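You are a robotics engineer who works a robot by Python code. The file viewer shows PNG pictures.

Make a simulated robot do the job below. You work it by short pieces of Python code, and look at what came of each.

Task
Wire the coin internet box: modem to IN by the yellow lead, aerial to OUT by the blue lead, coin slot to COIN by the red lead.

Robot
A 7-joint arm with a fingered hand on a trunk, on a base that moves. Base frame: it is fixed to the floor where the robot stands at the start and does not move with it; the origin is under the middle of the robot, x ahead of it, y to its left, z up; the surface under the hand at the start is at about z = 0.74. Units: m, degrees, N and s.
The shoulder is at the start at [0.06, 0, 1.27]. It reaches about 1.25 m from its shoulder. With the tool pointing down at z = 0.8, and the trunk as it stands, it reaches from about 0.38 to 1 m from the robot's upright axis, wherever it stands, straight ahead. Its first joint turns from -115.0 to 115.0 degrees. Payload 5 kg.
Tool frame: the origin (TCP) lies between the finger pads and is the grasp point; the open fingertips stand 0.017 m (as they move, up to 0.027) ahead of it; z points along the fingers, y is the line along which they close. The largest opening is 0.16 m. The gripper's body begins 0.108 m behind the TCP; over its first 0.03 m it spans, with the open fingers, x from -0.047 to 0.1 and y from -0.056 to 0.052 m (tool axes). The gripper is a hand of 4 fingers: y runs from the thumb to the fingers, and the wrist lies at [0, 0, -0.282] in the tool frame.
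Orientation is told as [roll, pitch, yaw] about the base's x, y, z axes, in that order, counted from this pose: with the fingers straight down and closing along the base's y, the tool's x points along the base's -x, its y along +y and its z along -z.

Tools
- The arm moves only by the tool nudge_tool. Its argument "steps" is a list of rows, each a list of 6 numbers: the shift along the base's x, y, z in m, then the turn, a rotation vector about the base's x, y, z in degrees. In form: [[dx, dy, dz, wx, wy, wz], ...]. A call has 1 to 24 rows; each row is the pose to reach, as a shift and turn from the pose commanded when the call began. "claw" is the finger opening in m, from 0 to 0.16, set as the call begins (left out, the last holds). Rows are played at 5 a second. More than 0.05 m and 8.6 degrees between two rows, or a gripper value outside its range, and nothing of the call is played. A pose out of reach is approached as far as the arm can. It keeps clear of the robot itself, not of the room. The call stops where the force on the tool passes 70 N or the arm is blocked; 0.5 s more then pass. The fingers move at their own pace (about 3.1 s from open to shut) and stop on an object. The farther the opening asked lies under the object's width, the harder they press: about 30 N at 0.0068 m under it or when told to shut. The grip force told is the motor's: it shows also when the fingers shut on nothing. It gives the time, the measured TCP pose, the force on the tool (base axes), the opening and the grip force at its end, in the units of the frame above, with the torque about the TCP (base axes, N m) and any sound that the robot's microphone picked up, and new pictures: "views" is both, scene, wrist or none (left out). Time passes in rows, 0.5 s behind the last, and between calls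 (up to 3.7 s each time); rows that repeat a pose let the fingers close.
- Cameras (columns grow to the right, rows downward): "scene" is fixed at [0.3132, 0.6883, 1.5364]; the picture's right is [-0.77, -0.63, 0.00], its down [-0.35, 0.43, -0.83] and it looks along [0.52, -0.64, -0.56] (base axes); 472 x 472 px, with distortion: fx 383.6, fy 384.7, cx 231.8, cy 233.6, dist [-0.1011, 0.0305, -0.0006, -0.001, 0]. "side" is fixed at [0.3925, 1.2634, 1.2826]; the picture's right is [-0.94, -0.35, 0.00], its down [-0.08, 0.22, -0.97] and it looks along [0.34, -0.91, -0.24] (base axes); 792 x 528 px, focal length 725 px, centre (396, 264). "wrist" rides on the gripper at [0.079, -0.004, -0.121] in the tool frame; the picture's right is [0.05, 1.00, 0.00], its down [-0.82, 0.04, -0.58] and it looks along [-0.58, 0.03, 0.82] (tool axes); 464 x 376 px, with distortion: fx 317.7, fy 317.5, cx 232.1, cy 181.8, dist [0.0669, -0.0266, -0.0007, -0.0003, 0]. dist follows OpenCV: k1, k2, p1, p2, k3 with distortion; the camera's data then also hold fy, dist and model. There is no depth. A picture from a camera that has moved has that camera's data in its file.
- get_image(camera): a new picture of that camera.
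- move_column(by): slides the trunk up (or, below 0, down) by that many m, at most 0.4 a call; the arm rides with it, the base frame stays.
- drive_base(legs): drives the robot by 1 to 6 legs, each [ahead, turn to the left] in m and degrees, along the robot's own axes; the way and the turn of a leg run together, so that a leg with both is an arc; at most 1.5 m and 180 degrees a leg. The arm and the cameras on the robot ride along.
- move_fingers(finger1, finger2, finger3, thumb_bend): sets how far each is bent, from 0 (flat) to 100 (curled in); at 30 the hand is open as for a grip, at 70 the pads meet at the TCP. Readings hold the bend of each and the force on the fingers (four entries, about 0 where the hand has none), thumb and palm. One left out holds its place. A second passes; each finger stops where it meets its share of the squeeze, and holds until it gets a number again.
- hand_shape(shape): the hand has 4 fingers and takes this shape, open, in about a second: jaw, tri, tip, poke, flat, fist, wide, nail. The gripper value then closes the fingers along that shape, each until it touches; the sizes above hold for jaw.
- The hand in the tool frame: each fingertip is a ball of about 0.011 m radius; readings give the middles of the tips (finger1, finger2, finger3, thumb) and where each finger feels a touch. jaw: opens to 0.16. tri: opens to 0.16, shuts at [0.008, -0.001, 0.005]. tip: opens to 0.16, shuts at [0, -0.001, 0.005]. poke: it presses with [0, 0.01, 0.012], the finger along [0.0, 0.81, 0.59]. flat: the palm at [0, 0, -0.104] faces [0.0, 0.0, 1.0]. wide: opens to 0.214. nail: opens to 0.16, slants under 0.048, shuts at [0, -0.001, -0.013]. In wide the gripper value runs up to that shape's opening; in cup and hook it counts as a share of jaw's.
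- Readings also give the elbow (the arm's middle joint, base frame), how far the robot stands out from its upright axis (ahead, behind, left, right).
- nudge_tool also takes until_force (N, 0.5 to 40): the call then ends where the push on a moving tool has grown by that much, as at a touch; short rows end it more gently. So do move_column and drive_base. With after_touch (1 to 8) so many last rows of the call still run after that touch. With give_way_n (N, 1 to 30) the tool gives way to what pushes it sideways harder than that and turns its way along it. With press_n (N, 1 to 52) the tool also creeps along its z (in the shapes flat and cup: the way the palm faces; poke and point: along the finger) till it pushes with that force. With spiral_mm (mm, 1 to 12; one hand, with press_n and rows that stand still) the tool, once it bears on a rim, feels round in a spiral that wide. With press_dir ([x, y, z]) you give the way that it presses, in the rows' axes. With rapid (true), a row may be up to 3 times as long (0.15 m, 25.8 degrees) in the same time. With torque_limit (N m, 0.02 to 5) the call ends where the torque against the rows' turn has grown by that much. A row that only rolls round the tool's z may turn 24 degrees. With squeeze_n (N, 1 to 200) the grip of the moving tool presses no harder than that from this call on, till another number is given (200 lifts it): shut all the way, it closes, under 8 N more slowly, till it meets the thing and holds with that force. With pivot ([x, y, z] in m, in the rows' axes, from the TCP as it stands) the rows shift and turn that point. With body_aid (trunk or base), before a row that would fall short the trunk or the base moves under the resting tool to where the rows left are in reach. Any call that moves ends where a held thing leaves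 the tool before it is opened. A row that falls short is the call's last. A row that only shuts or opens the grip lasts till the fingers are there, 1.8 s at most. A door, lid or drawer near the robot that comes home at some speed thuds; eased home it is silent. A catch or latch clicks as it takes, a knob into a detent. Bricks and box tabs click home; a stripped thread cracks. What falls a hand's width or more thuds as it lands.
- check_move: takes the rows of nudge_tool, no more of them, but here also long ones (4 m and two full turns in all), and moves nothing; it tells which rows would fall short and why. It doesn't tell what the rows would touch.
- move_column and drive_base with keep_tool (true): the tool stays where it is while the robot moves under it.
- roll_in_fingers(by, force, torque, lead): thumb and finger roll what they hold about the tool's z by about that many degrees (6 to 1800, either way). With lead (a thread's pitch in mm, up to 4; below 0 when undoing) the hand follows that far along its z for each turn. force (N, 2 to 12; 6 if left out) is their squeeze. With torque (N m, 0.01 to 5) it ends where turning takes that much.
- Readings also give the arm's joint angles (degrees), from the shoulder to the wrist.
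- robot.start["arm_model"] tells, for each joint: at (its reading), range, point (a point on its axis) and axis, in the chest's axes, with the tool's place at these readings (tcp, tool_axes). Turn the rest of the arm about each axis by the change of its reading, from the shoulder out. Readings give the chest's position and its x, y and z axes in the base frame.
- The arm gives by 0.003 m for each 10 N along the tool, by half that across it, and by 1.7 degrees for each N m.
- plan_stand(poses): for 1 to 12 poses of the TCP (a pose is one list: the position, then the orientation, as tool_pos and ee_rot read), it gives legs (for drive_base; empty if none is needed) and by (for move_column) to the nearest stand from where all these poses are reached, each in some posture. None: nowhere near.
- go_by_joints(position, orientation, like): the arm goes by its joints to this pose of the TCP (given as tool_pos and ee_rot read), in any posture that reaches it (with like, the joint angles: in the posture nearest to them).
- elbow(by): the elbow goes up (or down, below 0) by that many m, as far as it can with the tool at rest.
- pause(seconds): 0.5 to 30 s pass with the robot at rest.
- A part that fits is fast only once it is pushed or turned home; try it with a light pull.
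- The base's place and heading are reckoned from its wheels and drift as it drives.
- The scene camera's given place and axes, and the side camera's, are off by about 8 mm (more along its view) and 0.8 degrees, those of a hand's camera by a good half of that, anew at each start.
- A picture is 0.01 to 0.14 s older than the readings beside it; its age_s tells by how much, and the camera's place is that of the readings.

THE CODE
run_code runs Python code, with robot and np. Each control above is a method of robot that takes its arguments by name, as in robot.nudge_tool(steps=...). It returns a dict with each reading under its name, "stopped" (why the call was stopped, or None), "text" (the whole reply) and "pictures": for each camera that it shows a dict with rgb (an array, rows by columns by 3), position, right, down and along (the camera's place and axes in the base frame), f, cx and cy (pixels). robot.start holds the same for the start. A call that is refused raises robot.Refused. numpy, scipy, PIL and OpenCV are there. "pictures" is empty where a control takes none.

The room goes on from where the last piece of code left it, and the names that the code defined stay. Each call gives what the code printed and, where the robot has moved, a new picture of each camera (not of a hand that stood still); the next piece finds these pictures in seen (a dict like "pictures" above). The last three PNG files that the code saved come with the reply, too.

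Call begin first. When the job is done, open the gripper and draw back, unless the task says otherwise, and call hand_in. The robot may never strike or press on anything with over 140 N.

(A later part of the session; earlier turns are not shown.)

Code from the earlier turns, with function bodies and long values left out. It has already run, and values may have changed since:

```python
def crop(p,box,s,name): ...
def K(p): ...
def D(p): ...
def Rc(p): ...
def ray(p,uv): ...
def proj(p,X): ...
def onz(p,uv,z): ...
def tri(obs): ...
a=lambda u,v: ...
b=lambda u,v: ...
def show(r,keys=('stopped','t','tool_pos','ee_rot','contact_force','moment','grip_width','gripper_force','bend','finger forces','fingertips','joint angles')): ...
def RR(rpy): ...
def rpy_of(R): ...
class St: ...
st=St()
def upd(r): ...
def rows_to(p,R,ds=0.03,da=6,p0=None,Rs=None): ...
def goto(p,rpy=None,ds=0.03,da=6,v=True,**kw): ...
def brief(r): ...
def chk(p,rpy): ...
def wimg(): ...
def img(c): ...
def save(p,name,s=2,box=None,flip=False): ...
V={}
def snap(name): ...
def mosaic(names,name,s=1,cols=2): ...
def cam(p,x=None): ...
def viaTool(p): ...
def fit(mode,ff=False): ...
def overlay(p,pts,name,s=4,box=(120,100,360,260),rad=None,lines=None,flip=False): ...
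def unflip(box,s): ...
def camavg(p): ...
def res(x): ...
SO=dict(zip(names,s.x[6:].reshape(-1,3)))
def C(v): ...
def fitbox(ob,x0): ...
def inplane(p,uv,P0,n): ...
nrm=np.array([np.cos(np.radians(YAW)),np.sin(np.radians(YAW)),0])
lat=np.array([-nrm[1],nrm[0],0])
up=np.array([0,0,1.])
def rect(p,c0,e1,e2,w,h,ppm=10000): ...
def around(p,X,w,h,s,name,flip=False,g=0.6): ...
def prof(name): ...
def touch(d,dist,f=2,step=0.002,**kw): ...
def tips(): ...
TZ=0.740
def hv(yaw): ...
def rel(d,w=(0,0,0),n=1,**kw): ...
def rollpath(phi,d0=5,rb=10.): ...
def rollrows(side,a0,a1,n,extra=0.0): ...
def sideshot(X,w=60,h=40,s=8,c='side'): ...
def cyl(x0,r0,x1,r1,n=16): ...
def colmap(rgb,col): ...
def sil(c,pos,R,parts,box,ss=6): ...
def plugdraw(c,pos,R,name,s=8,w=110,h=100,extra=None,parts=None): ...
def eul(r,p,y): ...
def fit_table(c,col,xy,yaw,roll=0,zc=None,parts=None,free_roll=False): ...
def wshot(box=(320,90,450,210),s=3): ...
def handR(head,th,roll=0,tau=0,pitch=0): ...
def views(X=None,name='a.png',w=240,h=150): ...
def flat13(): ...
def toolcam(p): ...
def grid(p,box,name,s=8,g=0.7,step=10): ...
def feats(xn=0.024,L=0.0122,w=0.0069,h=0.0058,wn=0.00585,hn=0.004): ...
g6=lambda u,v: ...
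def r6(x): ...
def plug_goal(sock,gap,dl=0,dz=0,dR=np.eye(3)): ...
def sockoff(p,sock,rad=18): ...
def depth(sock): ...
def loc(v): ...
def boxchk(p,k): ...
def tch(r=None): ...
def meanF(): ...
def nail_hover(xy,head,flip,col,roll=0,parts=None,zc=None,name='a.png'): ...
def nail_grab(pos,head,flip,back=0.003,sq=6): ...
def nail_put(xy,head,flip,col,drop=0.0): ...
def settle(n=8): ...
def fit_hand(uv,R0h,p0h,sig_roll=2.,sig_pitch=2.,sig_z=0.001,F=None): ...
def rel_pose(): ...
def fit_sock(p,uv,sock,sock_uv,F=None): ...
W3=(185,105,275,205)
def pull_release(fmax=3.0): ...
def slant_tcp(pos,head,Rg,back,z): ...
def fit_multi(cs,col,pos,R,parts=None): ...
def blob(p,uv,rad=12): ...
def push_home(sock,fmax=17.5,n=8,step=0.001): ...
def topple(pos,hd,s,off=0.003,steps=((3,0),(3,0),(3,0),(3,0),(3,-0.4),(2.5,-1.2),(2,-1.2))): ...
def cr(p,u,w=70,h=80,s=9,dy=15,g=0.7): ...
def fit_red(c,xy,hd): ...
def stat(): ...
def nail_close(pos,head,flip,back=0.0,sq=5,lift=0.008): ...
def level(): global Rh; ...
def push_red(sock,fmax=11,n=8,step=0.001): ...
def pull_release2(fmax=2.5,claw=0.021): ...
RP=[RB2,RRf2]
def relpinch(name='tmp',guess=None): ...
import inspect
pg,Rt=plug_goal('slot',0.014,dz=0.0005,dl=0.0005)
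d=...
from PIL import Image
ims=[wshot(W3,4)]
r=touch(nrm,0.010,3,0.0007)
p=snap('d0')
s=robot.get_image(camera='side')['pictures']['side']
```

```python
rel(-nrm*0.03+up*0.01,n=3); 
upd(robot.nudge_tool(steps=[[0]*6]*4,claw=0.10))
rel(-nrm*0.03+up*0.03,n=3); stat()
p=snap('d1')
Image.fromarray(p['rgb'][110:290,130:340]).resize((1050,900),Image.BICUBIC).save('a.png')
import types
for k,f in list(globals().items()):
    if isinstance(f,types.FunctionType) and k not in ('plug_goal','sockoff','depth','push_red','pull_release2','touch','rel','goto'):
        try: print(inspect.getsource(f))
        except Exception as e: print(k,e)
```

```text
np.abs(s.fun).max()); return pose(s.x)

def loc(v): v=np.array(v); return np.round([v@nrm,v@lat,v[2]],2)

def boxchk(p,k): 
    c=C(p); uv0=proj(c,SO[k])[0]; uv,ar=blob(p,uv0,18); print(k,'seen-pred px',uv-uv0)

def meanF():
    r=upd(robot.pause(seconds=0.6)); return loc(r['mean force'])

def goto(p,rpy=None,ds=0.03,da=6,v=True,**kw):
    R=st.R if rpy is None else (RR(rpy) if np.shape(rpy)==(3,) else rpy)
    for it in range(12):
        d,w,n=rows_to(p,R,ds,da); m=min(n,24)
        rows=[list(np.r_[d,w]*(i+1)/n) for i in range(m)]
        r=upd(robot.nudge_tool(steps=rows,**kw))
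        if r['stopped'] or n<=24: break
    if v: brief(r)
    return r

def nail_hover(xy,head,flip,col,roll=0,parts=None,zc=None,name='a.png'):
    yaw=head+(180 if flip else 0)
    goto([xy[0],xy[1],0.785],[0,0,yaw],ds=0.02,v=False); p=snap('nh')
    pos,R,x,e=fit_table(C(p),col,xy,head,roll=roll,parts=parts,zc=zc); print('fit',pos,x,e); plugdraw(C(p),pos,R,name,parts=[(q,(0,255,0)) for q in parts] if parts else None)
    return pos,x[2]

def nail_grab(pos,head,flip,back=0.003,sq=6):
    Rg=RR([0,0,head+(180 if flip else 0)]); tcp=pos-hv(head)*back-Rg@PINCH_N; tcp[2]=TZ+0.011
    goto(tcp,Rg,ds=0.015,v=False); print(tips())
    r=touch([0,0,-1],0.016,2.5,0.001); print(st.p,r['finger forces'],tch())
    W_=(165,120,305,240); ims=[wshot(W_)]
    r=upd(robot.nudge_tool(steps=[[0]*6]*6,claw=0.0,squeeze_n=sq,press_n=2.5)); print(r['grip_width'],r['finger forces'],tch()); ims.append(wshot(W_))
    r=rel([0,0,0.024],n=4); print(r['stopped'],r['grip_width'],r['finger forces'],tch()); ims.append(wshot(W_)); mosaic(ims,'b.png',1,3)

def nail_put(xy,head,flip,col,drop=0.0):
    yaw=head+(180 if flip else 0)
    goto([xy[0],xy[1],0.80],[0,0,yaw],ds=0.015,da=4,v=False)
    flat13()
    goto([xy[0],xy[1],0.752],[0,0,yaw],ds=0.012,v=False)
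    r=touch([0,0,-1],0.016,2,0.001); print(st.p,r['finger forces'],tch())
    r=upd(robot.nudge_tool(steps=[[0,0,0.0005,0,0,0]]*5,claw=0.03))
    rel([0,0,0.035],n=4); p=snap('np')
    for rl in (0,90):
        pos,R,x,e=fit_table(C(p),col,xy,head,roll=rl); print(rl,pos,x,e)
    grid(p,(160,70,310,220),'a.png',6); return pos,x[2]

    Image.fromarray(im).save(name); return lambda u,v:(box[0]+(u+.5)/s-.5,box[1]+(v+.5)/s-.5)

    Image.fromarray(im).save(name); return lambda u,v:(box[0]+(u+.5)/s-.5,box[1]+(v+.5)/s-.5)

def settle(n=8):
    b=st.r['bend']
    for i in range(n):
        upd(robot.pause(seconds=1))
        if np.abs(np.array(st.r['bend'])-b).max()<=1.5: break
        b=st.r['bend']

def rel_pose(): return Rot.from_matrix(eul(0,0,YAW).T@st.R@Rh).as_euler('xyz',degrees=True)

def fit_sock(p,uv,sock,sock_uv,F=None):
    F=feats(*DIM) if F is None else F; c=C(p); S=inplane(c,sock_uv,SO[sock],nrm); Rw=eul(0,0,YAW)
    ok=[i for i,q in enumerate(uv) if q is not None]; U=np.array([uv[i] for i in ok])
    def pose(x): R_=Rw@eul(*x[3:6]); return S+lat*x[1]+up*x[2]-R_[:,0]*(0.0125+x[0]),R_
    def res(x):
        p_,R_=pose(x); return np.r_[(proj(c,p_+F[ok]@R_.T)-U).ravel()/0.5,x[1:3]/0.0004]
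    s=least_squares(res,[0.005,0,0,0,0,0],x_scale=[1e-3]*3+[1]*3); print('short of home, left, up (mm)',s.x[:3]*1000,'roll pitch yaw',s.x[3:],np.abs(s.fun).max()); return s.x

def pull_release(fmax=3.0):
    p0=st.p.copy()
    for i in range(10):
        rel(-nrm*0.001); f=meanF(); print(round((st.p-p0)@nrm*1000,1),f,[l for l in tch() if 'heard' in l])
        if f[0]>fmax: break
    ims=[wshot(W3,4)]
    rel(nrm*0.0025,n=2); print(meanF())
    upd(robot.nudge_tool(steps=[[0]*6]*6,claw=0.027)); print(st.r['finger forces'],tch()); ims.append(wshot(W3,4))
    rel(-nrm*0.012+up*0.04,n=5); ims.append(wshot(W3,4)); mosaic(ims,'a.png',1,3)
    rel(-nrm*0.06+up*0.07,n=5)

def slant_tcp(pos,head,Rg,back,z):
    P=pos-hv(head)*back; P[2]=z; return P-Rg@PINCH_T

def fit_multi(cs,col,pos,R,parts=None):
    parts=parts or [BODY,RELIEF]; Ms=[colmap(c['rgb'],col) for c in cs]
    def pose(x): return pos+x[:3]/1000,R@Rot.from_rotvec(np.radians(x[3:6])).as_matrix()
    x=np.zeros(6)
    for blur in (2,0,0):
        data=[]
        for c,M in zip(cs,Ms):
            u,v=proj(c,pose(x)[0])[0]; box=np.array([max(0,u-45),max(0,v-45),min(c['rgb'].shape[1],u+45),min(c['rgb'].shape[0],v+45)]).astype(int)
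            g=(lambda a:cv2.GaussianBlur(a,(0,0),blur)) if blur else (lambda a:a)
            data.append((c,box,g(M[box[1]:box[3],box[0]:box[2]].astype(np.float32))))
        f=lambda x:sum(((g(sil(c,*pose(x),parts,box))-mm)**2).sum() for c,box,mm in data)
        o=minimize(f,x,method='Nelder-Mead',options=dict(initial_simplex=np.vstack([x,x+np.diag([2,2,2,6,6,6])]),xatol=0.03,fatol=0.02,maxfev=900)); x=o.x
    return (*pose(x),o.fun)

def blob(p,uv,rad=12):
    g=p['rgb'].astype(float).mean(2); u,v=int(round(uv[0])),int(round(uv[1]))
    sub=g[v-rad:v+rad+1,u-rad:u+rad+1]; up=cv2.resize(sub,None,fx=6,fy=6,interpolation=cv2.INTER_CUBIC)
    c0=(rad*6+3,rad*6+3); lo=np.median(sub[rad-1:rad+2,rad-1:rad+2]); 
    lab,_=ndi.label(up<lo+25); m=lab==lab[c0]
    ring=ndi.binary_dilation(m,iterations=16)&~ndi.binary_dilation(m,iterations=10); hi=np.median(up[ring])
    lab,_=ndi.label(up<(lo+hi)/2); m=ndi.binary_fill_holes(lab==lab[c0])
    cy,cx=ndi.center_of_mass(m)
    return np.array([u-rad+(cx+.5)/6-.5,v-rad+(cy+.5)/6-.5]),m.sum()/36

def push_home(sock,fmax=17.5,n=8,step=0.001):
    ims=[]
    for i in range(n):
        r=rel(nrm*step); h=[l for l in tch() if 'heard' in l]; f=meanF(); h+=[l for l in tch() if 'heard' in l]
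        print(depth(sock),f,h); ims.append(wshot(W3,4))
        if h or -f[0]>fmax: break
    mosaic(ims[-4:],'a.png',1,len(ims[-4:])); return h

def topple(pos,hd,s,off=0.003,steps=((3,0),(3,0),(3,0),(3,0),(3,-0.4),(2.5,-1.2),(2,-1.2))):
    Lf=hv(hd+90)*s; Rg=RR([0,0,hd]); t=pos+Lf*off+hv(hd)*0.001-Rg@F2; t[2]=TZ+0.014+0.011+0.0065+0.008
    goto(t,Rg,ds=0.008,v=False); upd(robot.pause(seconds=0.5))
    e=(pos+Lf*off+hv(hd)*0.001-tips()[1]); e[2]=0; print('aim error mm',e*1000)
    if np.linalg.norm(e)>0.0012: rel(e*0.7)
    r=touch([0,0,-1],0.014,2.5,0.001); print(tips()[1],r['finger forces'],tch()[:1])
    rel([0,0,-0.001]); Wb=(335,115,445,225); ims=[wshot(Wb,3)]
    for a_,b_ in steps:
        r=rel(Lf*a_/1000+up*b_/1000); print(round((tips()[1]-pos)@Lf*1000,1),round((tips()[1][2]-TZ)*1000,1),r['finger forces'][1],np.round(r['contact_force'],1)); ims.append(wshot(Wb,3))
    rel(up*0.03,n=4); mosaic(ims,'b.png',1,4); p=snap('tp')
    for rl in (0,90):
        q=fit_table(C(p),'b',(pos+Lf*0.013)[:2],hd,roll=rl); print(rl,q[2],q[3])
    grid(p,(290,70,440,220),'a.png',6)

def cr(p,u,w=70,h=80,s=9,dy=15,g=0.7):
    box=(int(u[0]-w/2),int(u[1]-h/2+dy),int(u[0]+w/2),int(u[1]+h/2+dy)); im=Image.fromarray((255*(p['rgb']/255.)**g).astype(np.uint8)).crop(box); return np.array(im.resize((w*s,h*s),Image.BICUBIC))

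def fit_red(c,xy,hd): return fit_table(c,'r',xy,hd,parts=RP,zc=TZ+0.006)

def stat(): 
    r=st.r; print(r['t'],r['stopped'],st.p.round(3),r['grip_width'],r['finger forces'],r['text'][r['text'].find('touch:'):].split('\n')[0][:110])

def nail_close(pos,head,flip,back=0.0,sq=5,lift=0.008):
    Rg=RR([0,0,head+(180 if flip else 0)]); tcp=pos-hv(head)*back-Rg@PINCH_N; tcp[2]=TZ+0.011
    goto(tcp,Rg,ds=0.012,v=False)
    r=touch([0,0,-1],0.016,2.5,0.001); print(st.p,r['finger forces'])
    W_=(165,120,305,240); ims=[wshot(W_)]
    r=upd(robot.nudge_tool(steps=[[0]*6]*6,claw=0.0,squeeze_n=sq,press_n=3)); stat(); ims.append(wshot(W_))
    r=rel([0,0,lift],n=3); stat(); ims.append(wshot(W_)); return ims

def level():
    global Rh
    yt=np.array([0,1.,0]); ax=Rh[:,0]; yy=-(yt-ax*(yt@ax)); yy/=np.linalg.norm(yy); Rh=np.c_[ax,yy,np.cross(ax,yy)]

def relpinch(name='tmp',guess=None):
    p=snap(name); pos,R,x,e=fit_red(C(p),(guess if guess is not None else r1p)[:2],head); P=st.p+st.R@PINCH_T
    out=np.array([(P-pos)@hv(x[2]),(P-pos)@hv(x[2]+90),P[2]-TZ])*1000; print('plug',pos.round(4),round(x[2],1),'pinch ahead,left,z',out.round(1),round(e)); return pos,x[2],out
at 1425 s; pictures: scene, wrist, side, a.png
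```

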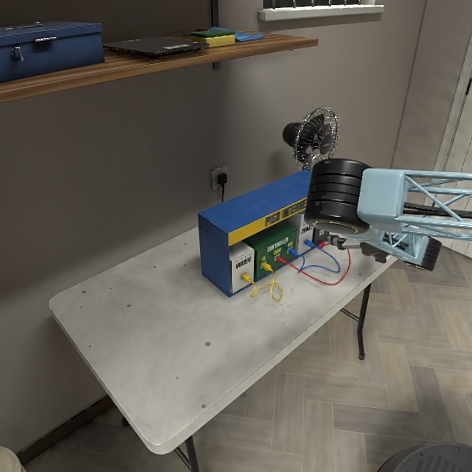

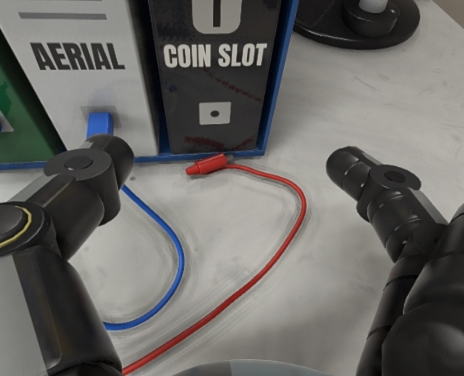

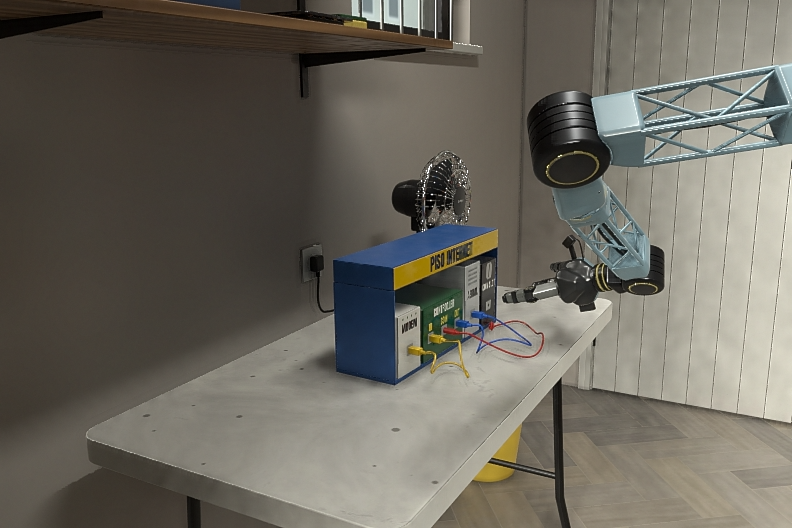

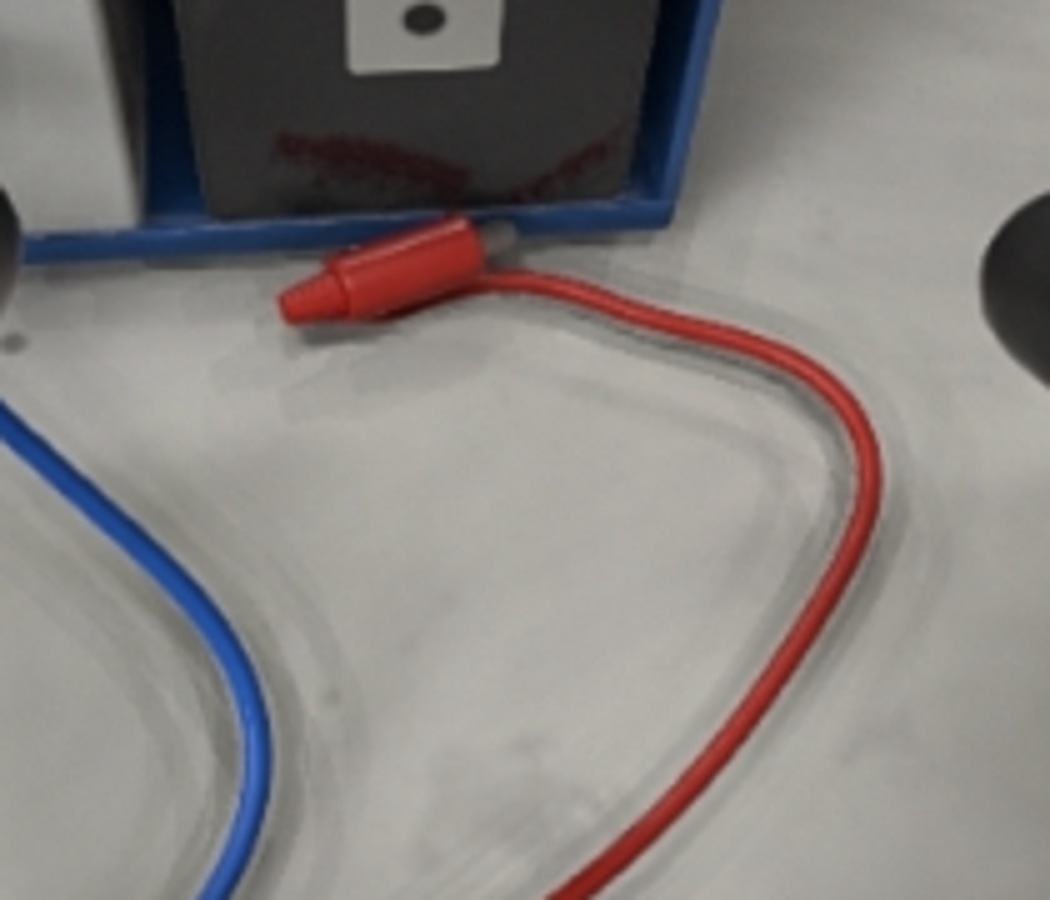

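```python
names=[k for k,f in globals().items() if isinstance(f,types.FunctionType)]
c=C('d1')
def m_(u,v): return (130+(u+.5)/5-.5,110+(v+.5)/5-.5)
for nm,(u,v),z in [('tail',(283,305),0.006),('nose',(515,235),0.006),('c1',(490,283),0.002),('c2',(560,290),0.002),('c3',(650,318),0.002),('c4',(760,345),0.002),('c5',(850,410),0.002),('c6',(870,490),0.002),('c7',(820,620),0.002),('c8',(700,780),0.002),('c9',(565,895),0.002),('blue1',(255,760),0.002),('blue2',(210,895),0.002),('boxcorner',(668,228),0.0)]:
    X=inplane(c,m_(u,v),np.array([0,0,TZ+z]),up); d_=X-SO['slot']; print(nm,X.round(3),'nrm,lat',np.round([d_@nrm,d_@lat],3))
for uv in [(180,336),(150,358),(125,372),(110,325),(150,315)]:
    X=inplane(c,uv,np.array([0,0,TZ+0.002]),up); d_=X-SO['slot']; print(uv,X.round(3),np.round([d_@nrm,d_@lat],3))
print(RP[0].min(0),RP[0].max(0),[ (q.min(0),q.max(0)) for q in RP])
s=robot.get_image(camera='side')['pictures']['side']
Image.fromarray(s['rgb'][270:380,430:600]).resize((1190,770),Image.BICUBIC).save('b.png')
s=robot.get_image(camera='scene')['pictures']['scene']
Image.fromarray(s['rgb'][200:320,240:400]).resize((1120,840),Image.BICUBIC).save('a.png')
```

```text
tail [ 0.765 -0.324  0.746] nrm,lat [-0.012  0.025]
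nose [ 0.769 -0.369  0.746] nrm,lat [ 0.001 -0.018]
c1 [ 0.763 -0.362  0.742] nrm,lat [-0.007 -0.013]
c2 [ 0.758 -0.374  0.742] nrm,lat [-0.01  -0.025]
c3 [ 0.747 -0.388  0.742] nrm,lat [-0.018 -0.041]
c4 [ 0.736 -0.405  0.742] nrm,lat [-0.025 -0.06 ]
c5 [ 0.718 -0.414  0.742] nrm,lat [-0.041 -0.072]
c6 [ 0.702 -0.41   0.742] nrm,lat [-0.057 -0.072]
c7 [ 0.682 -0.392  0.742] nrm,lat [-0.08  -0.057]
c8 [ 0.664 -0.363  0.742] nrm,lat [-0.104 -0.032]
c9 [ 0.654 -0.337  0.742] nrm,lat [-0.119 -0.009]
blue1 [ 0.686 -0.3    0.742] nrm,lat [-0.094  0.033]
blue2 [ 0.669 -0.29   0.742] nrm,lat [-0.113  0.04 ]
boxcorner [ 0.768 -0.4    0.74 ] nrm,lat [ 0.005 -0.049]
(180, 336) [ 0.638 -0.289  0.742] [-0.144  0.035]
(150, 358) [ 0.632 -0.268  0.742] [-0.154  0.054]
(125, 372) [ 0.63  -0.253  0.742] [-0.159  0.068]
(110, 325) [ 0.659 -0.248  0.742] [-0.131  0.08 ]
(150, 315) [ 0.657 -0.273  0.742] [-0.129  0.055]
[-0.012  -0.0061 -0.0061] [0.0133 0.0061 0.0061] [(array([-0.012 , -0.0061, -0.0061]), array([0.0133, 0.0061, 0.0061])), (array([-0.022 , -0.0042, -0.0042]), array([-0.012 ,  0.0042,  0.0042]))]
at 1425 s; pictures: b.png, a.png
```

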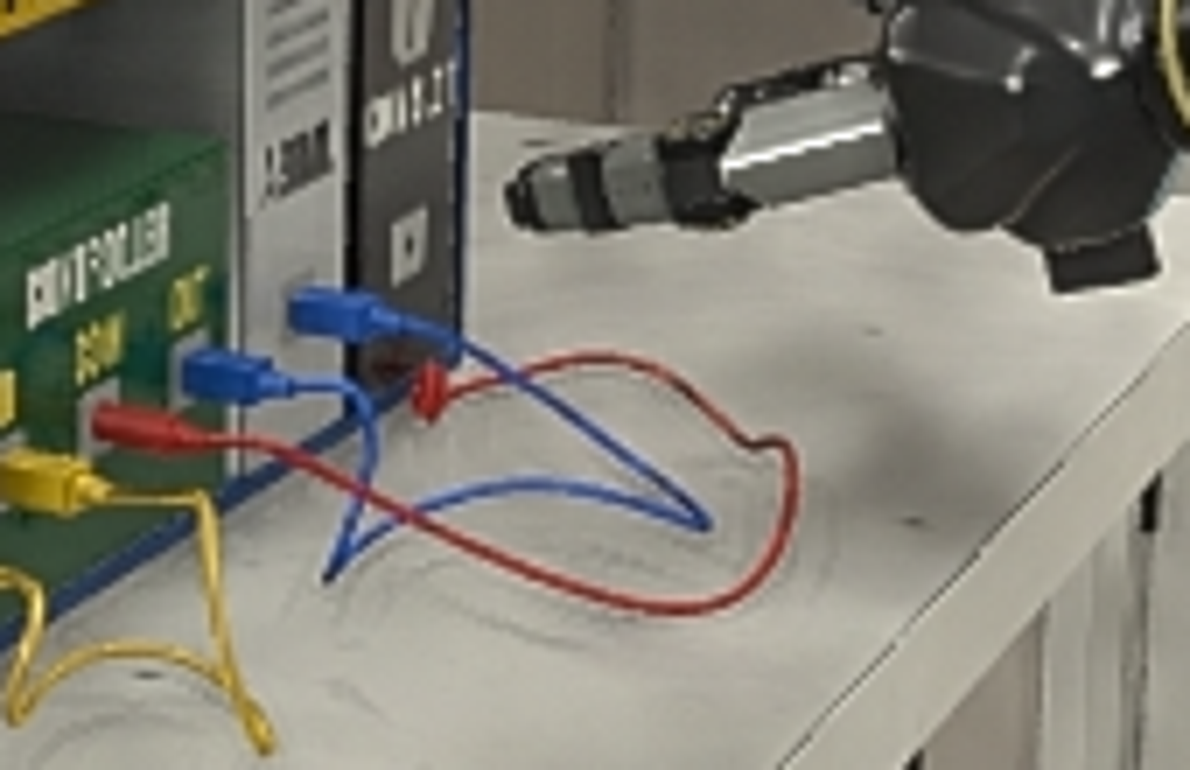

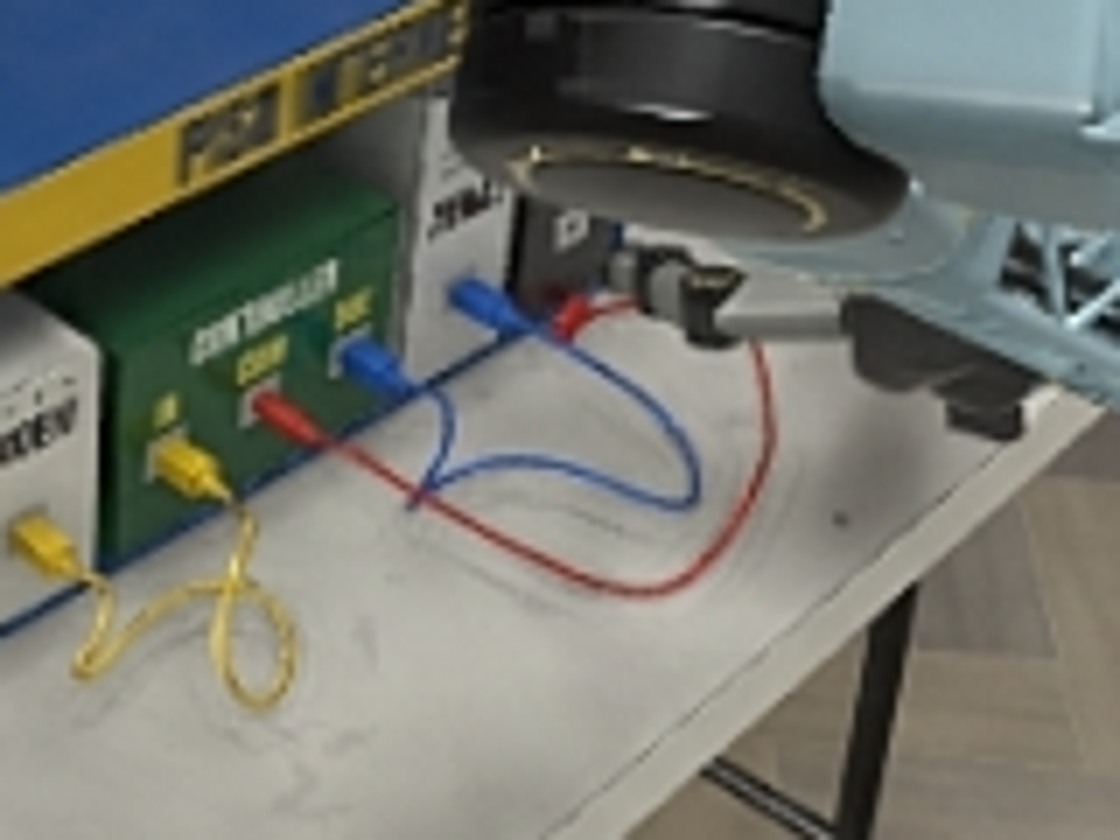

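```python
print(relpinch.__code__.co_filename, level.__code__.co_filename, push_red.__code__.co_filename)
for k in ['head','th','Rg','r1p','back','TH']:
    print(k, globals().get(k))
print(list(V.keys())[-45:])
for k in list(V.keys())[-45:]:
    v=V[k]
    try: print(k, v['r']['t'], v['tp'].round(4), v['r']['ee_rot'], v['r']['shape'], v['r']['bend'], v['r']['finger forces'][1])
    except Exception as e: pass
```

```text
code180 code160 code165
head -80.5
th 52
Rg [[-0.0144 -0.9919  0.1265]
 [-0.3157 -0.1155 -0.9418]
 [ 0.9487 -0.0535 -0.3115]]
r1p [ 0.5845 -0.5978  0.746 ]
back None
TH [ 0.    -0.092  0.004]
['k6', 'k7', 'k8', 'k9', 'l1', 'l2', 'l3', 'l4', 'l5', 'l6', 'l7', 'l8', 'l9', 'l10', 'm1', 'b1', 'b2', 'b3', 'b4', 'b5', 'e', 'np2', 'sh', 'h3', 't2', 't3', 'tp', 'v1', 'r0', 'r1', 'r2', 'r3', 'r4', 'r5', 'r6', 'sh0', 'r7', 'r8', 'r9', 'r10', 'tmp', 's0', 'i0', 'd0', 'd1']
k6 439.8 [ 0.626  -0.2275  0.78  ] [2.9, 68.2, 101.8] tip [1.0, 62.0, 2.0, 61.0] 0.0
k7 444.2 [ 0.6247 -0.2265  0.7536] [-7.3, 67.5, 86.5] tip [1.0, 62.0, 2.0, 61.0] 1.3
k8 448.8 [ 0.6255 -0.2255  0.7533] [-7.4, 67.7, 86.4] tip [24.0, 68.0, 27.0, 66.0] 6.6
k9 458.3 [ 0.6246 -0.2256  0.8049] [-7.5, 67.6, 86.5] fingers [5.0, 69.0, 5.0, 67.0] 14.2
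l1 465.1 [ 0.7619 -0.0621  0.8057] [14.5, 66.1, -179.9] fingers [5.0, 69.0, 5.0, 67.0] 14.3
l2 466.4 [ 0.7754 -0.0624  0.8082] [14.5, 66.1, -179.9] fingers [5.0, 69.0, 5.0, 67.0] 14.2
l3 468.0 [ 0.7887 -0.0646  0.8082] [14.5, 66.1, -179.9] fingers [5.0, 69.0, 5.0, 67.0] 14.3
l4 471.2 [ 0.7949 -0.0674  0.8091] [14.5, 66.1, -180.0] fingers [5.0, 70.0, 5.0, 67.0] 13.7
l5 473.8 [ 0.7963 -0.0666  0.8074] [14.4, 66.2, 180.0] fingers [5.0, 70.0, 5.0, 67.0] 15.6
l6 476.1 [ 0.7963 -0.067   0.807 ] [14.5, 66.1, -179.9] fingers [5.0, 70.0, 5.0, 67.0] 15.4
l7 493.4 [ 0.8005 -0.066   0.8087] [11.3, 65.8, 174.9] fingers [5.0, 70.0, 5.0, 67.0] 14.9
l8 497.2 [ 0.8011 -0.0657  0.8091] [11.4, 65.7, 175.1] tip [1.0, 64.0, 2.0, 63.0] 0.1
l9 498.8 [ 0.7976 -0.0661  0.804 ] [2.4, 67.8, 167.9] tip [1.0, 64.0, 2.0, 63.0] 0.0
l10 512.6 [ 0.8022 -0.0677  0.8028] [2.6, 67.7, 167.9] fingers [0.0, 69.0, 1.0, 65.0] 13.0
m1 529.2 [ 0.7357 -0.0555  0.9133] [2.7, 68.0, 168.2] tip [1.0, 63.0, 1.0, 63.0] 0.0
b1 545.8 [0.98   0.2874 0.8496] [0.1, -24.6, 9.8] tip [1.0, 30.0, 1.0, 31.0] 0.0
b2 547.7 [1.0103 0.3782 0.8136] [2.9, -28.2, 10.1] tip [1.0, 30.0, 1.0, 31.0] 0.1
b3 549.0 [1.0108 0.3758 0.7736] [2.9, -28.1, 10.1] tip [1.0, 30.0, 1.0, 31.0] 0.1
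b4 569.3 [0.8418 0.2926 0.8498] [0.0, -0.1, 5.0] tip [1.0, 30.0, 1.0, 30.0] 0.0
b5 571.8 [0.8979 0.1763 0.7842] [0.0, 0.0, 4.7] tip [1.0, 30.0, 1.0, 30.0] 0.0
e 650.8 [ 0.5904 -0.6085  0.8086] [-0.1, -0.1, -80.3] nail [18.0, 74.0, 15.0, 58.0] 8.5
np2 665.1 [ 0.6305 -0.5864  0.8173] [-0.1, 0.0, -79.8] nail [1.0, 68.0, 2.0, 53.0] 0.0
sh 1377.1 [ 0.5831 -0.5866  0.7841] [-9.0, 71.8, 87.9] tip [2.0, 64.0, 1.0, 63.0] 0.1
h3 1196.6 [ 0.7246 -0.1269  0.8695] [3.4, 70.2, 169.0] fingers [3.0, 70.0, 1.0, 67.0] 10.6
t2 854.1 [ 0.6304 -0.2721  0.8   ] [0.0, -0.2, -99.7] nail [1.0, 68.0, 2.0, 53.0] 0.1
t3 863.1 [ 0.6356 -0.2845  0.7392] [0.3, 0.2, -99.2] nail [2.0, 70.0, 2.0, 55.0] 0.0
tp 912.2 [ 0.5412 -0.4338  0.7943] [0.0, -0.1, -70.9] tip [1.0, 30.0, 2.0, 30.0] 0.0
v1 1001.1 [ 0.7335 -0.2206  0.8338] [0.2, 45.1, 168.5] tip [0.0, 45.0, 2.0, 46.0] 0.1
r0 1011.8 [0.6198 0.1608 0.8589] [0.2, 0.1, -97.1] tip [0.0, 30.0, 2.0, 30.0] 0.0
r1 1013.9 [0.595  0.1531 0.7871] [0.0, 0.1, -97.6] tip [0.0, 30.0, 2.0, 30.0] 0.1
r2 1025.2 [0.6362 0.1489 0.7977] [0.1, 0.0, -97.6] tip [0.0, 30.0, 2.0, 30.0] 0.1
r3 1034.0 [0.7183 0.1542 0.8013] [-0.3, -0.1, -119.1] nail [2.0, 69.0, 1.0, 54.0] 0.0
r4 1119.6 [0.7062 0.1324 0.8002] [0.1, -0.3, -97.2] nail [1.0, 69.0, 2.0, 54.0] 0.1
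r5 1125.3 [ 0.6006 -0.2511  0.9279] [0.2, -0.4, -100.0] nail [1.0, 69.0, 2.0, 54.0] 0.0
r6 1128.2 [ 0.611  -0.3999  0.8434] [-0.2, -0.2, -99.9] nail [1.0, 69.0, 2.0, 54.0] 0.0
sh0 1162.0 [ 0.601  -0.4098  0.8813] [-9.7, 71.7, 88.7] tip [1.0, 64.0, 1.0, 63.0] 0.1
r7 1250.0 [0.6313 0.0513 0.9306] [-0.3, -0.1, -109.7] tip [1.0, 65.0, 1.0, 65.0] 0.0
r8 1252.2 [0.6698 0.0893 0.8703] [-0.2, 0.0, -70.1] tip [1.0, 32.0, 1.0, 34.0] 0.1
r9 1259.9 [0.7306 0.1095 0.8093] [2.8, -0.1, 49.7] tip [1.0, 30.0, 1.0, 30.0] 0.0
r10 1273.7 [0.688  0.1435 0.8122] [2.8, -0.1, 49.8] tip [1.0, 30.0, 1.0, 30.0] 0.1
tmp 1386.3 [ 0.5864 -0.5804  0.7537] [-10.1, 71.5, 86.9] tip [2.0, 64.0, 1.0, 63.0] 0.9
s0 1408.8 [ 0.6824 -0.3321  0.8473] [-1.0, 71.6, 160.1] fingers [0.0, 68.0, 1.0, 69.0] 10.9
i0 1412.8 [ 0.7117 -0.3368  0.807 ] [0.8, 71.6, 161.6] fingers [0.0, 68.0, 1.0, 69.0] 10.8
d0 1420.0 [ 0.741  -0.3443  0.8056] [0.8, 71.6, 161.6] fingers [0.0, 71.0, 1.0, 71.0] 0.0
d1 1425.2 [ 0.6824 -0.3318  0.8448] [1.0, 71.8, 161.6] tip [0.0, 45.0, 1.0, 46.0] 0.0
at 1425 s; pictures: none, as the robot has not moved
```

```python
import linecache
goto([0.635,-0.40,0.92],None,ds=0.02,v=False)
print(chk([0.64,-0.42,0.90],[0,0,120]))
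goto([0.64,-0.42,0.90],[0,0,120],ds=0.02,da=6)
upd(robot.nudge_tool(steps=[[0]*6]*6,claw=0.16,squeeze_n=200))
upd(robot.move_fingers(finger1=0,finger2=0,finger3=0)); settle(); print(tips(),st.r['bend'])
p=snap('e1'); save(p,'a.png',2)
```

```text
every row is in reach
fingertips at the last pose, as now bent (base frame): [[0.546, -0.511, 0.916], [0.588, -0.453, 0.894], [0.517, -0.459, 0.915], [0.694, -0.393, 0.896]]
stopped: None | t: 1430.8 | tool_pos: [0.64, -0.4228, 0.9015] | ee_rot: [0.1, 0.2, 119.8] | contact_force: [-0.5, 0.0, 0.3] | grip_width: 0.0986 | gripper_force: 0.0 | joint angles: [58.2, 58.5, 32.3, 93.1, -43.5, 41.7, 145.6] | elbow: [0.314, -0.3645, 1.5081]
[[ 0.5466 -0.5123  0.916 ]
 [ 0.5312 -0.486   0.9168]
 [ 0.5172 -0.4599  0.9163]
 [ 0.7209 -0.3763  0.8964]] [0.0, 0.0, 0.0, 22.0]
at 1437 s; pictures: scene, wrist, side, a.png
```

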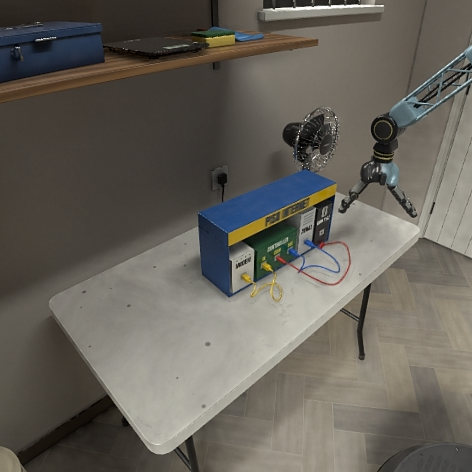

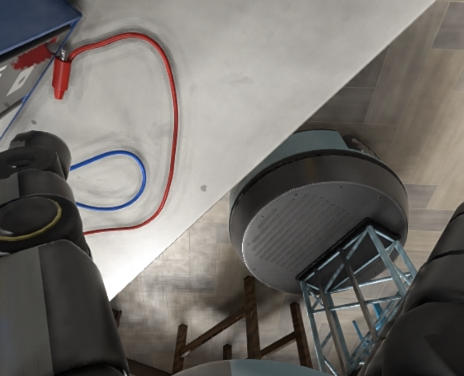

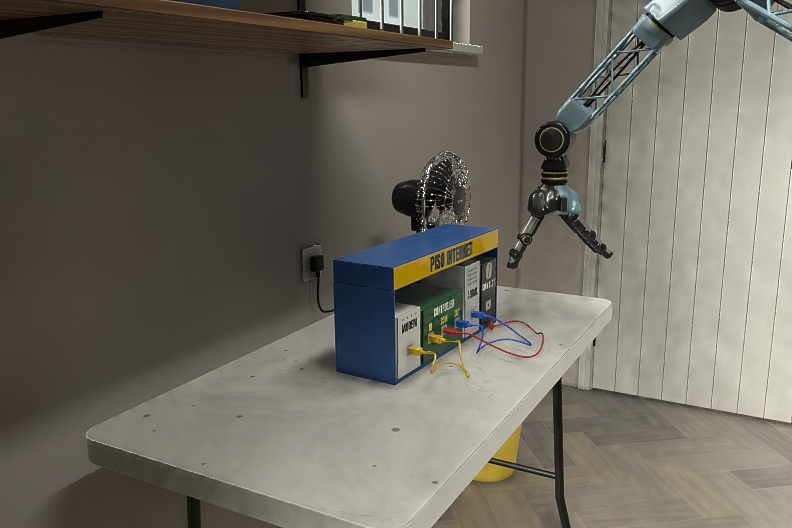

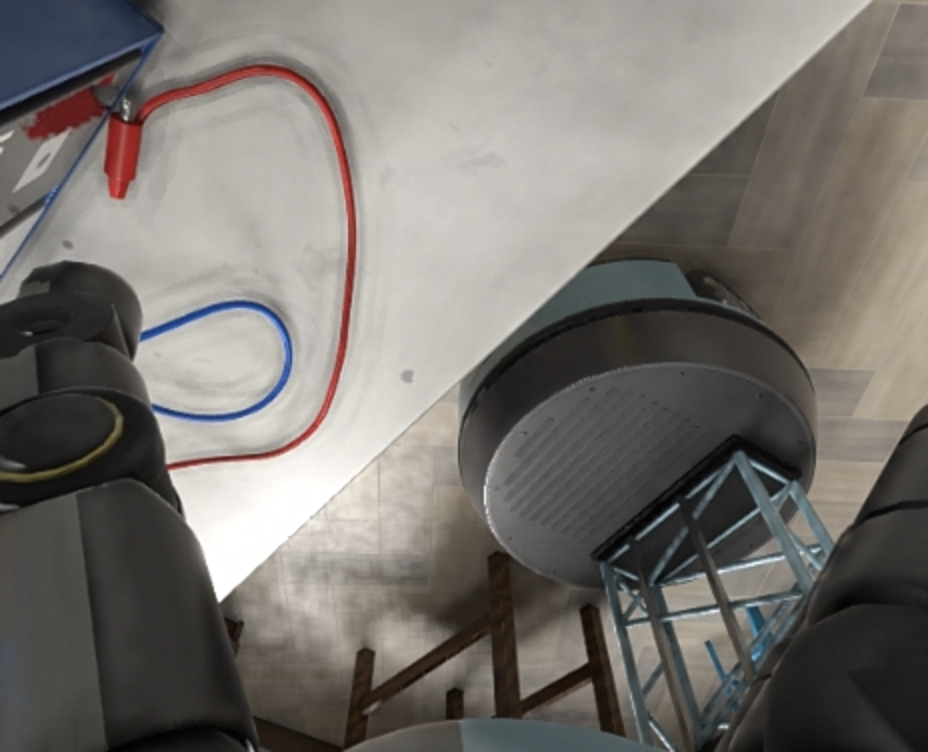

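```python
ca,cb=C('d1'),C('e1')
print('tail',tri([(ca,m_(283,305)),(cb,(119/2-.25,197/2-.25))]))
print('nose',tri([(ca,m_(515,235)),(cb,(128/2-.25,98/2-.25))]))
for uv in [(145,115),(180,93),(230,78),(275,70),(315,95),(340,150),(351,230),(345,330),(325,410),(280,452),(290,355),(245,305),(163,33)]:
    X=inplane(cb,(uv[0]/2-.25,uv[1]/2-.25),np.array([0,0,TZ+0.002]),up); d_=X-SO['slot']; print(uv,X.round(3),np.round([d_@nrm,d_@lat],3))
off=tips()[3]-st.p; print(off)
T0=np.array([0.716,-0.378,TZ+0.03])
goto(T0-off+up*0.05,[0,0,120],ds=0.015,v=False,until_force=5)
goto(T0-off,[0,0,120],ds=0.01,v=False,until_force=4); print(tips()[3])
r=touch([0,0,-1],0.022,2,0.001); print(tips()[3],r['finger forces'],tch())
rel(up*0.001); print(tips()[3],meanF())
```

```text
tail (array([ 0.7571, -0.3234,  0.7553]), [array([0.6, 0.7]), array([-1. ,  0.2])])
nose (array([ 0.7652, -0.367 ,  0.7521]), [array([-0.5, -0.6]), array([ 0.9, -0.1])])
(145, 115) [ 0.761 -0.359  0.742] [-0.01 -0.01]
(180, 93) [ 0.751 -0.376  0.742] [-0.016 -0.028]
(230, 78) [ 0.736 -0.393  0.742] [-0.027 -0.048]
(275, 70) [ 0.722 -0.406  0.742] [-0.039 -0.064]
(315, 95) [ 0.704 -0.407  0.742] [-0.056 -0.068]
(340, 150) [ 0.685 -0.392  0.742] [-0.078 -0.057]
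(351, 230) [ 0.663 -0.36   0.742] [-0.105 -0.03 ]
(345, 330) [ 0.639 -0.307  0.742] [-0.139  0.018]
(325, 410) [ 0.623 -0.25   0.742] [-0.166  0.071]
(280, 452) [ 0.632 -0.204  0.742] [-0.166  0.117]
(290, 355) [ 0.657 -0.275  0.742] [-0.128  0.052]
(245, 305) [ 0.69  -0.292  0.742] [-0.092  0.042]
(163, 33) [ 0.764 -0.394  0.742] [ 0.    -0.044]
[ 0.0808  0.0467 -0.0048]
[ 0.7159 -0.3774  0.7716]
[ 0.7154 -0.3761  0.752 ] [0.0, 0.0, 0.0, 0.1, 1.9, 0.0] ['touch: [-, -, -, [-0.0001, -0.0929, 0.0151]]']
[ 0.7142 -0.3768  0.7507] [-0.29 -0.19  1.38]
at 1449 s; pictures: scene, wrist, side
```

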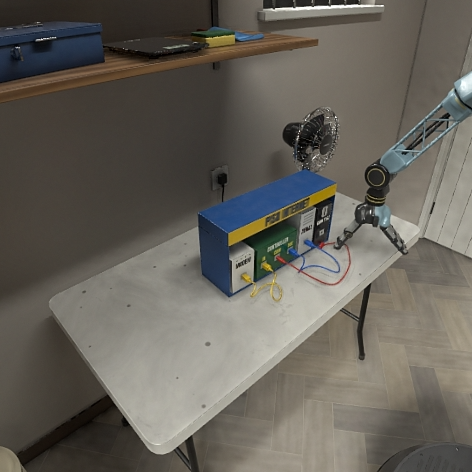

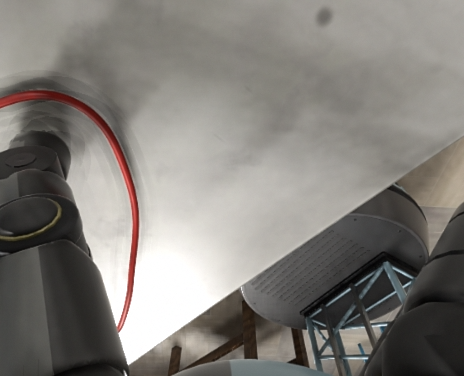

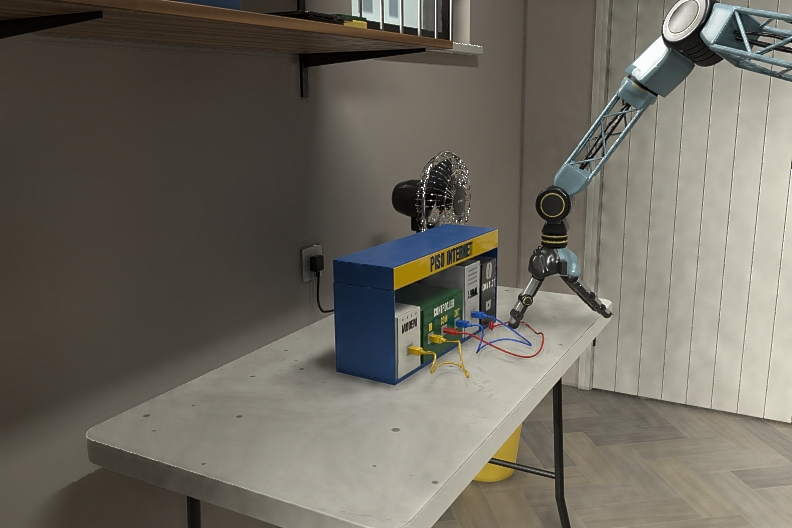

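```python
rel(up*0.001)
dv=np.array([-0.35,-0.937,0])
ims=[]
for i in range(2):
    r=rel(dv*0.035,n=7,until_force=3); print(r['stopped'],tips()[3],meanF(),st.r['finger forces'])
    ims.append(sideshot([0.72,-0.38,0.75],120,80,5))
    if r['stopped']: break
ims.append(sideshot([0.72,-0.38,0.75],120,80,5,'scene'))
mosaic(ims,'a.png',1,2)
```

```text
None [ 0.7042 -0.4092  0.7509] [-0.57  0.05  1.03] [0.0, 0.0, 0.0, 0.0, 1.1, 0.0]
None [ 0.6911 -0.4414  0.7521] [0.01 0.37 0.24] [0.0, 0.0, 0.0, 0.1, 0.2, 0.1]
at 1454 s; pictures: scene, wrist, side, a.png
```

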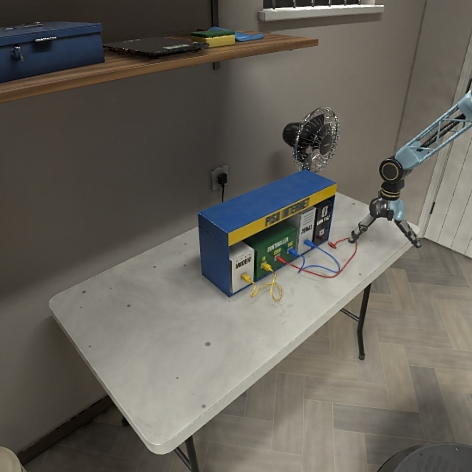

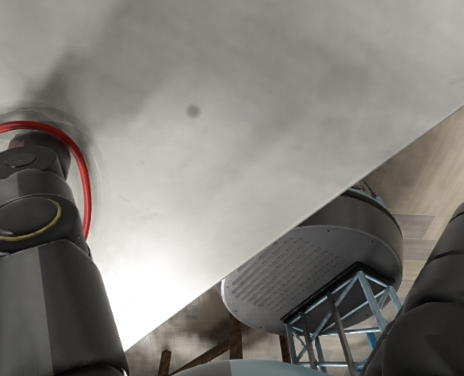

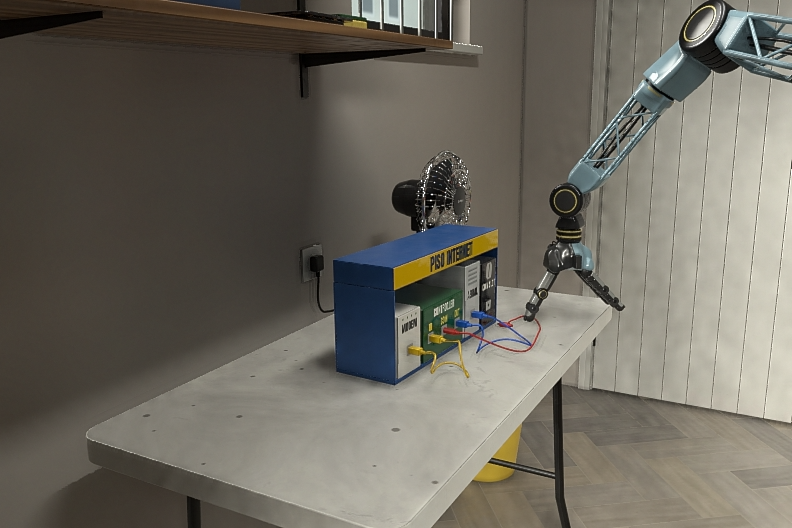

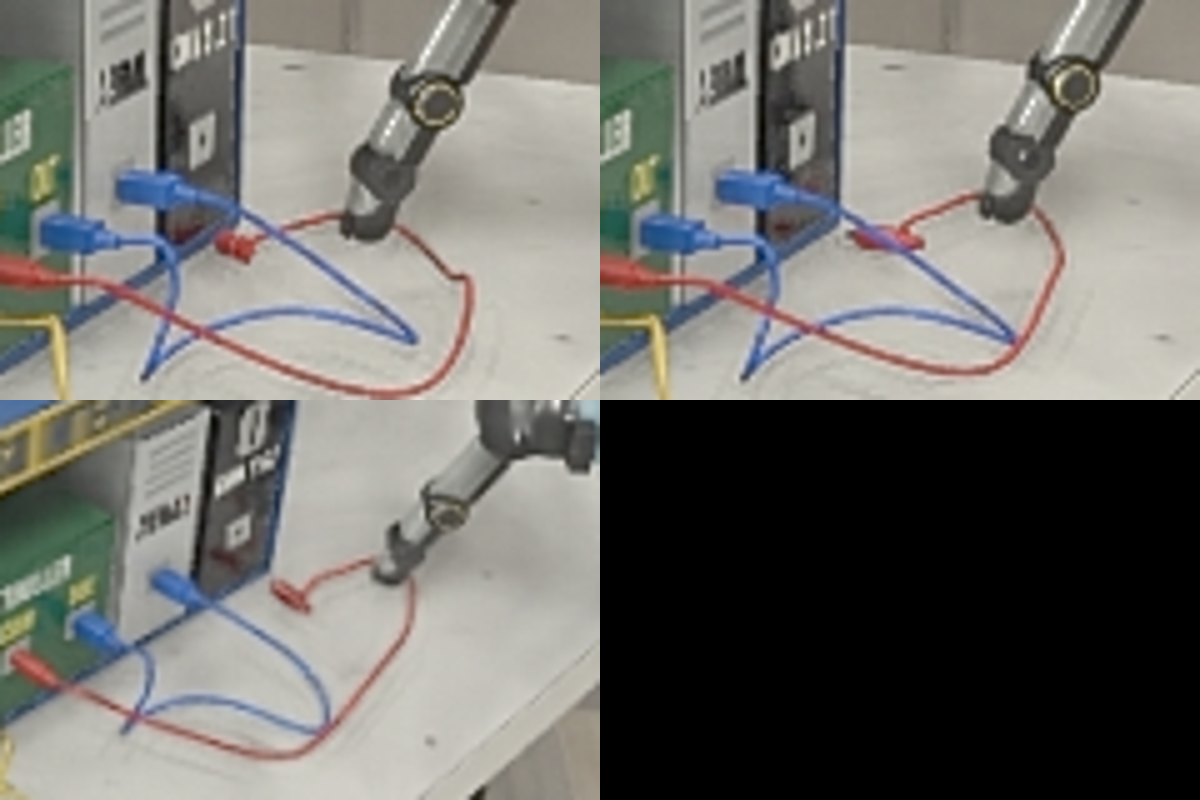

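```python
dv=np.array([-0.62,-0.785,0])
ims=[]
for i in range(2):
    r=rel(dv*0.035,n=7,until_force=2.5); print(r['stopped'],tips()[3],meanF(),st.r['finger forces'])
    ims.append(sideshot([0.70,-0.40,0.75],120,80,5)); ims.append(sideshot([0.70,-0.40,0.75],120,80,5,'scene'))
    if r['stopped']: break
mosaic(ims,'a.png',1,2)
```

```text
None [ 0.6686 -0.4707  0.7523] [0.15 0.11 0.18] [0.0, 0.1, 0.0, 0.1, 0.2, 0.0]
None [ 0.6472 -0.4956  0.7528] [0.17 0.69 0.18] [0.1, 0.0, 0.1, 0.0, 0.1, 0.2]
at 1459 s; pictures: scene, wrist, side, a.png
```

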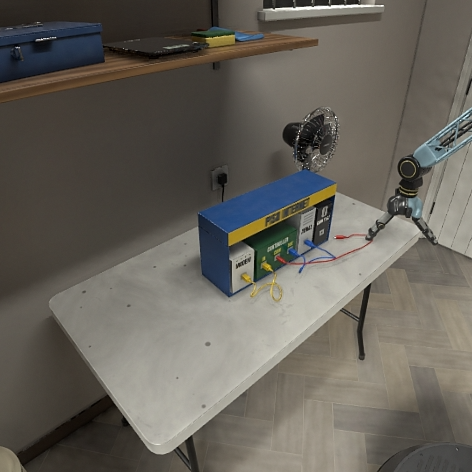

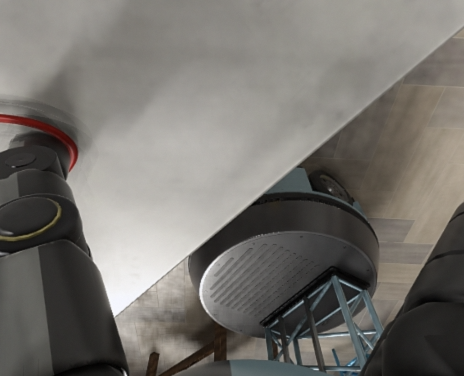

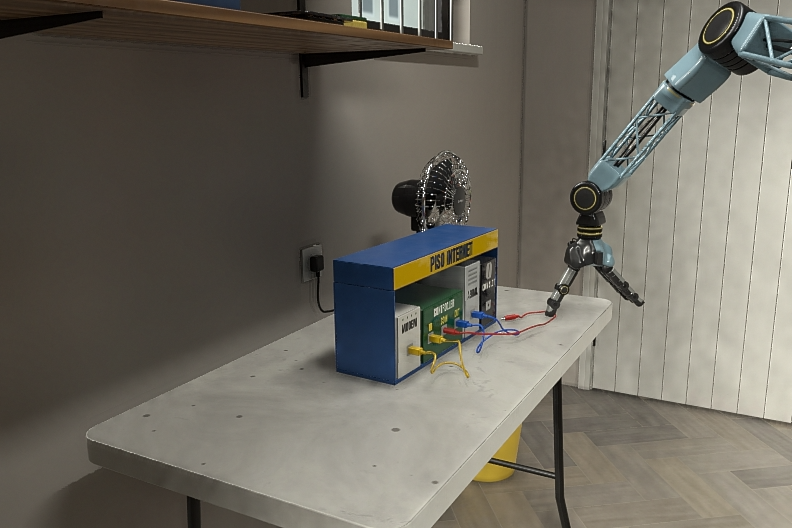

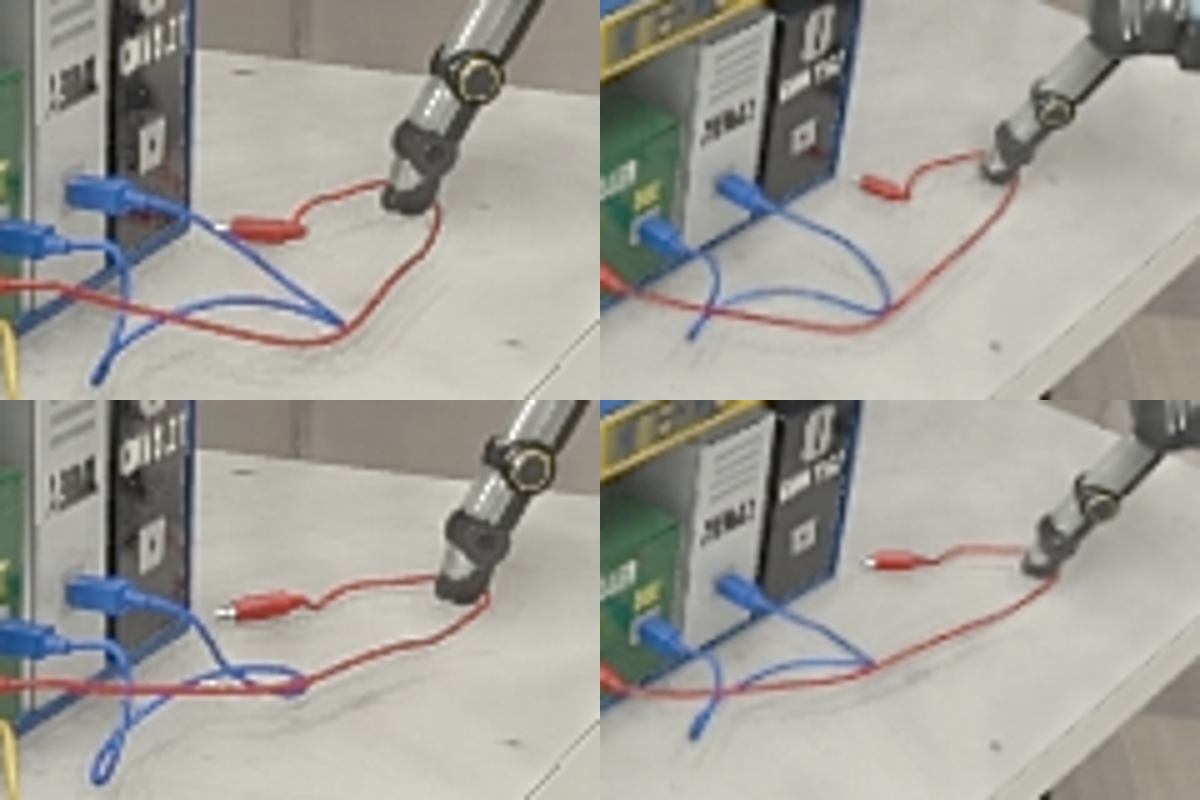

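```python
rel(np.array([0.45,0.89,0])*0.014,n=3); rel(up*0.06,n=4)
goto([0.66,-0.46,0.86],[0,0,120],ds=0.015,v=False)
p=snap('e2'); save(p,'a.png',2)
mosaic([sideshot([0.70,-0.36,0.75],150,100,5),sideshot([0.70,-0.36,0.75],150,100,5,'scene')],'b.png',1,2)
```

```text
at 1464 s; pictures: scene, wrist, side, a.png, b.png
```

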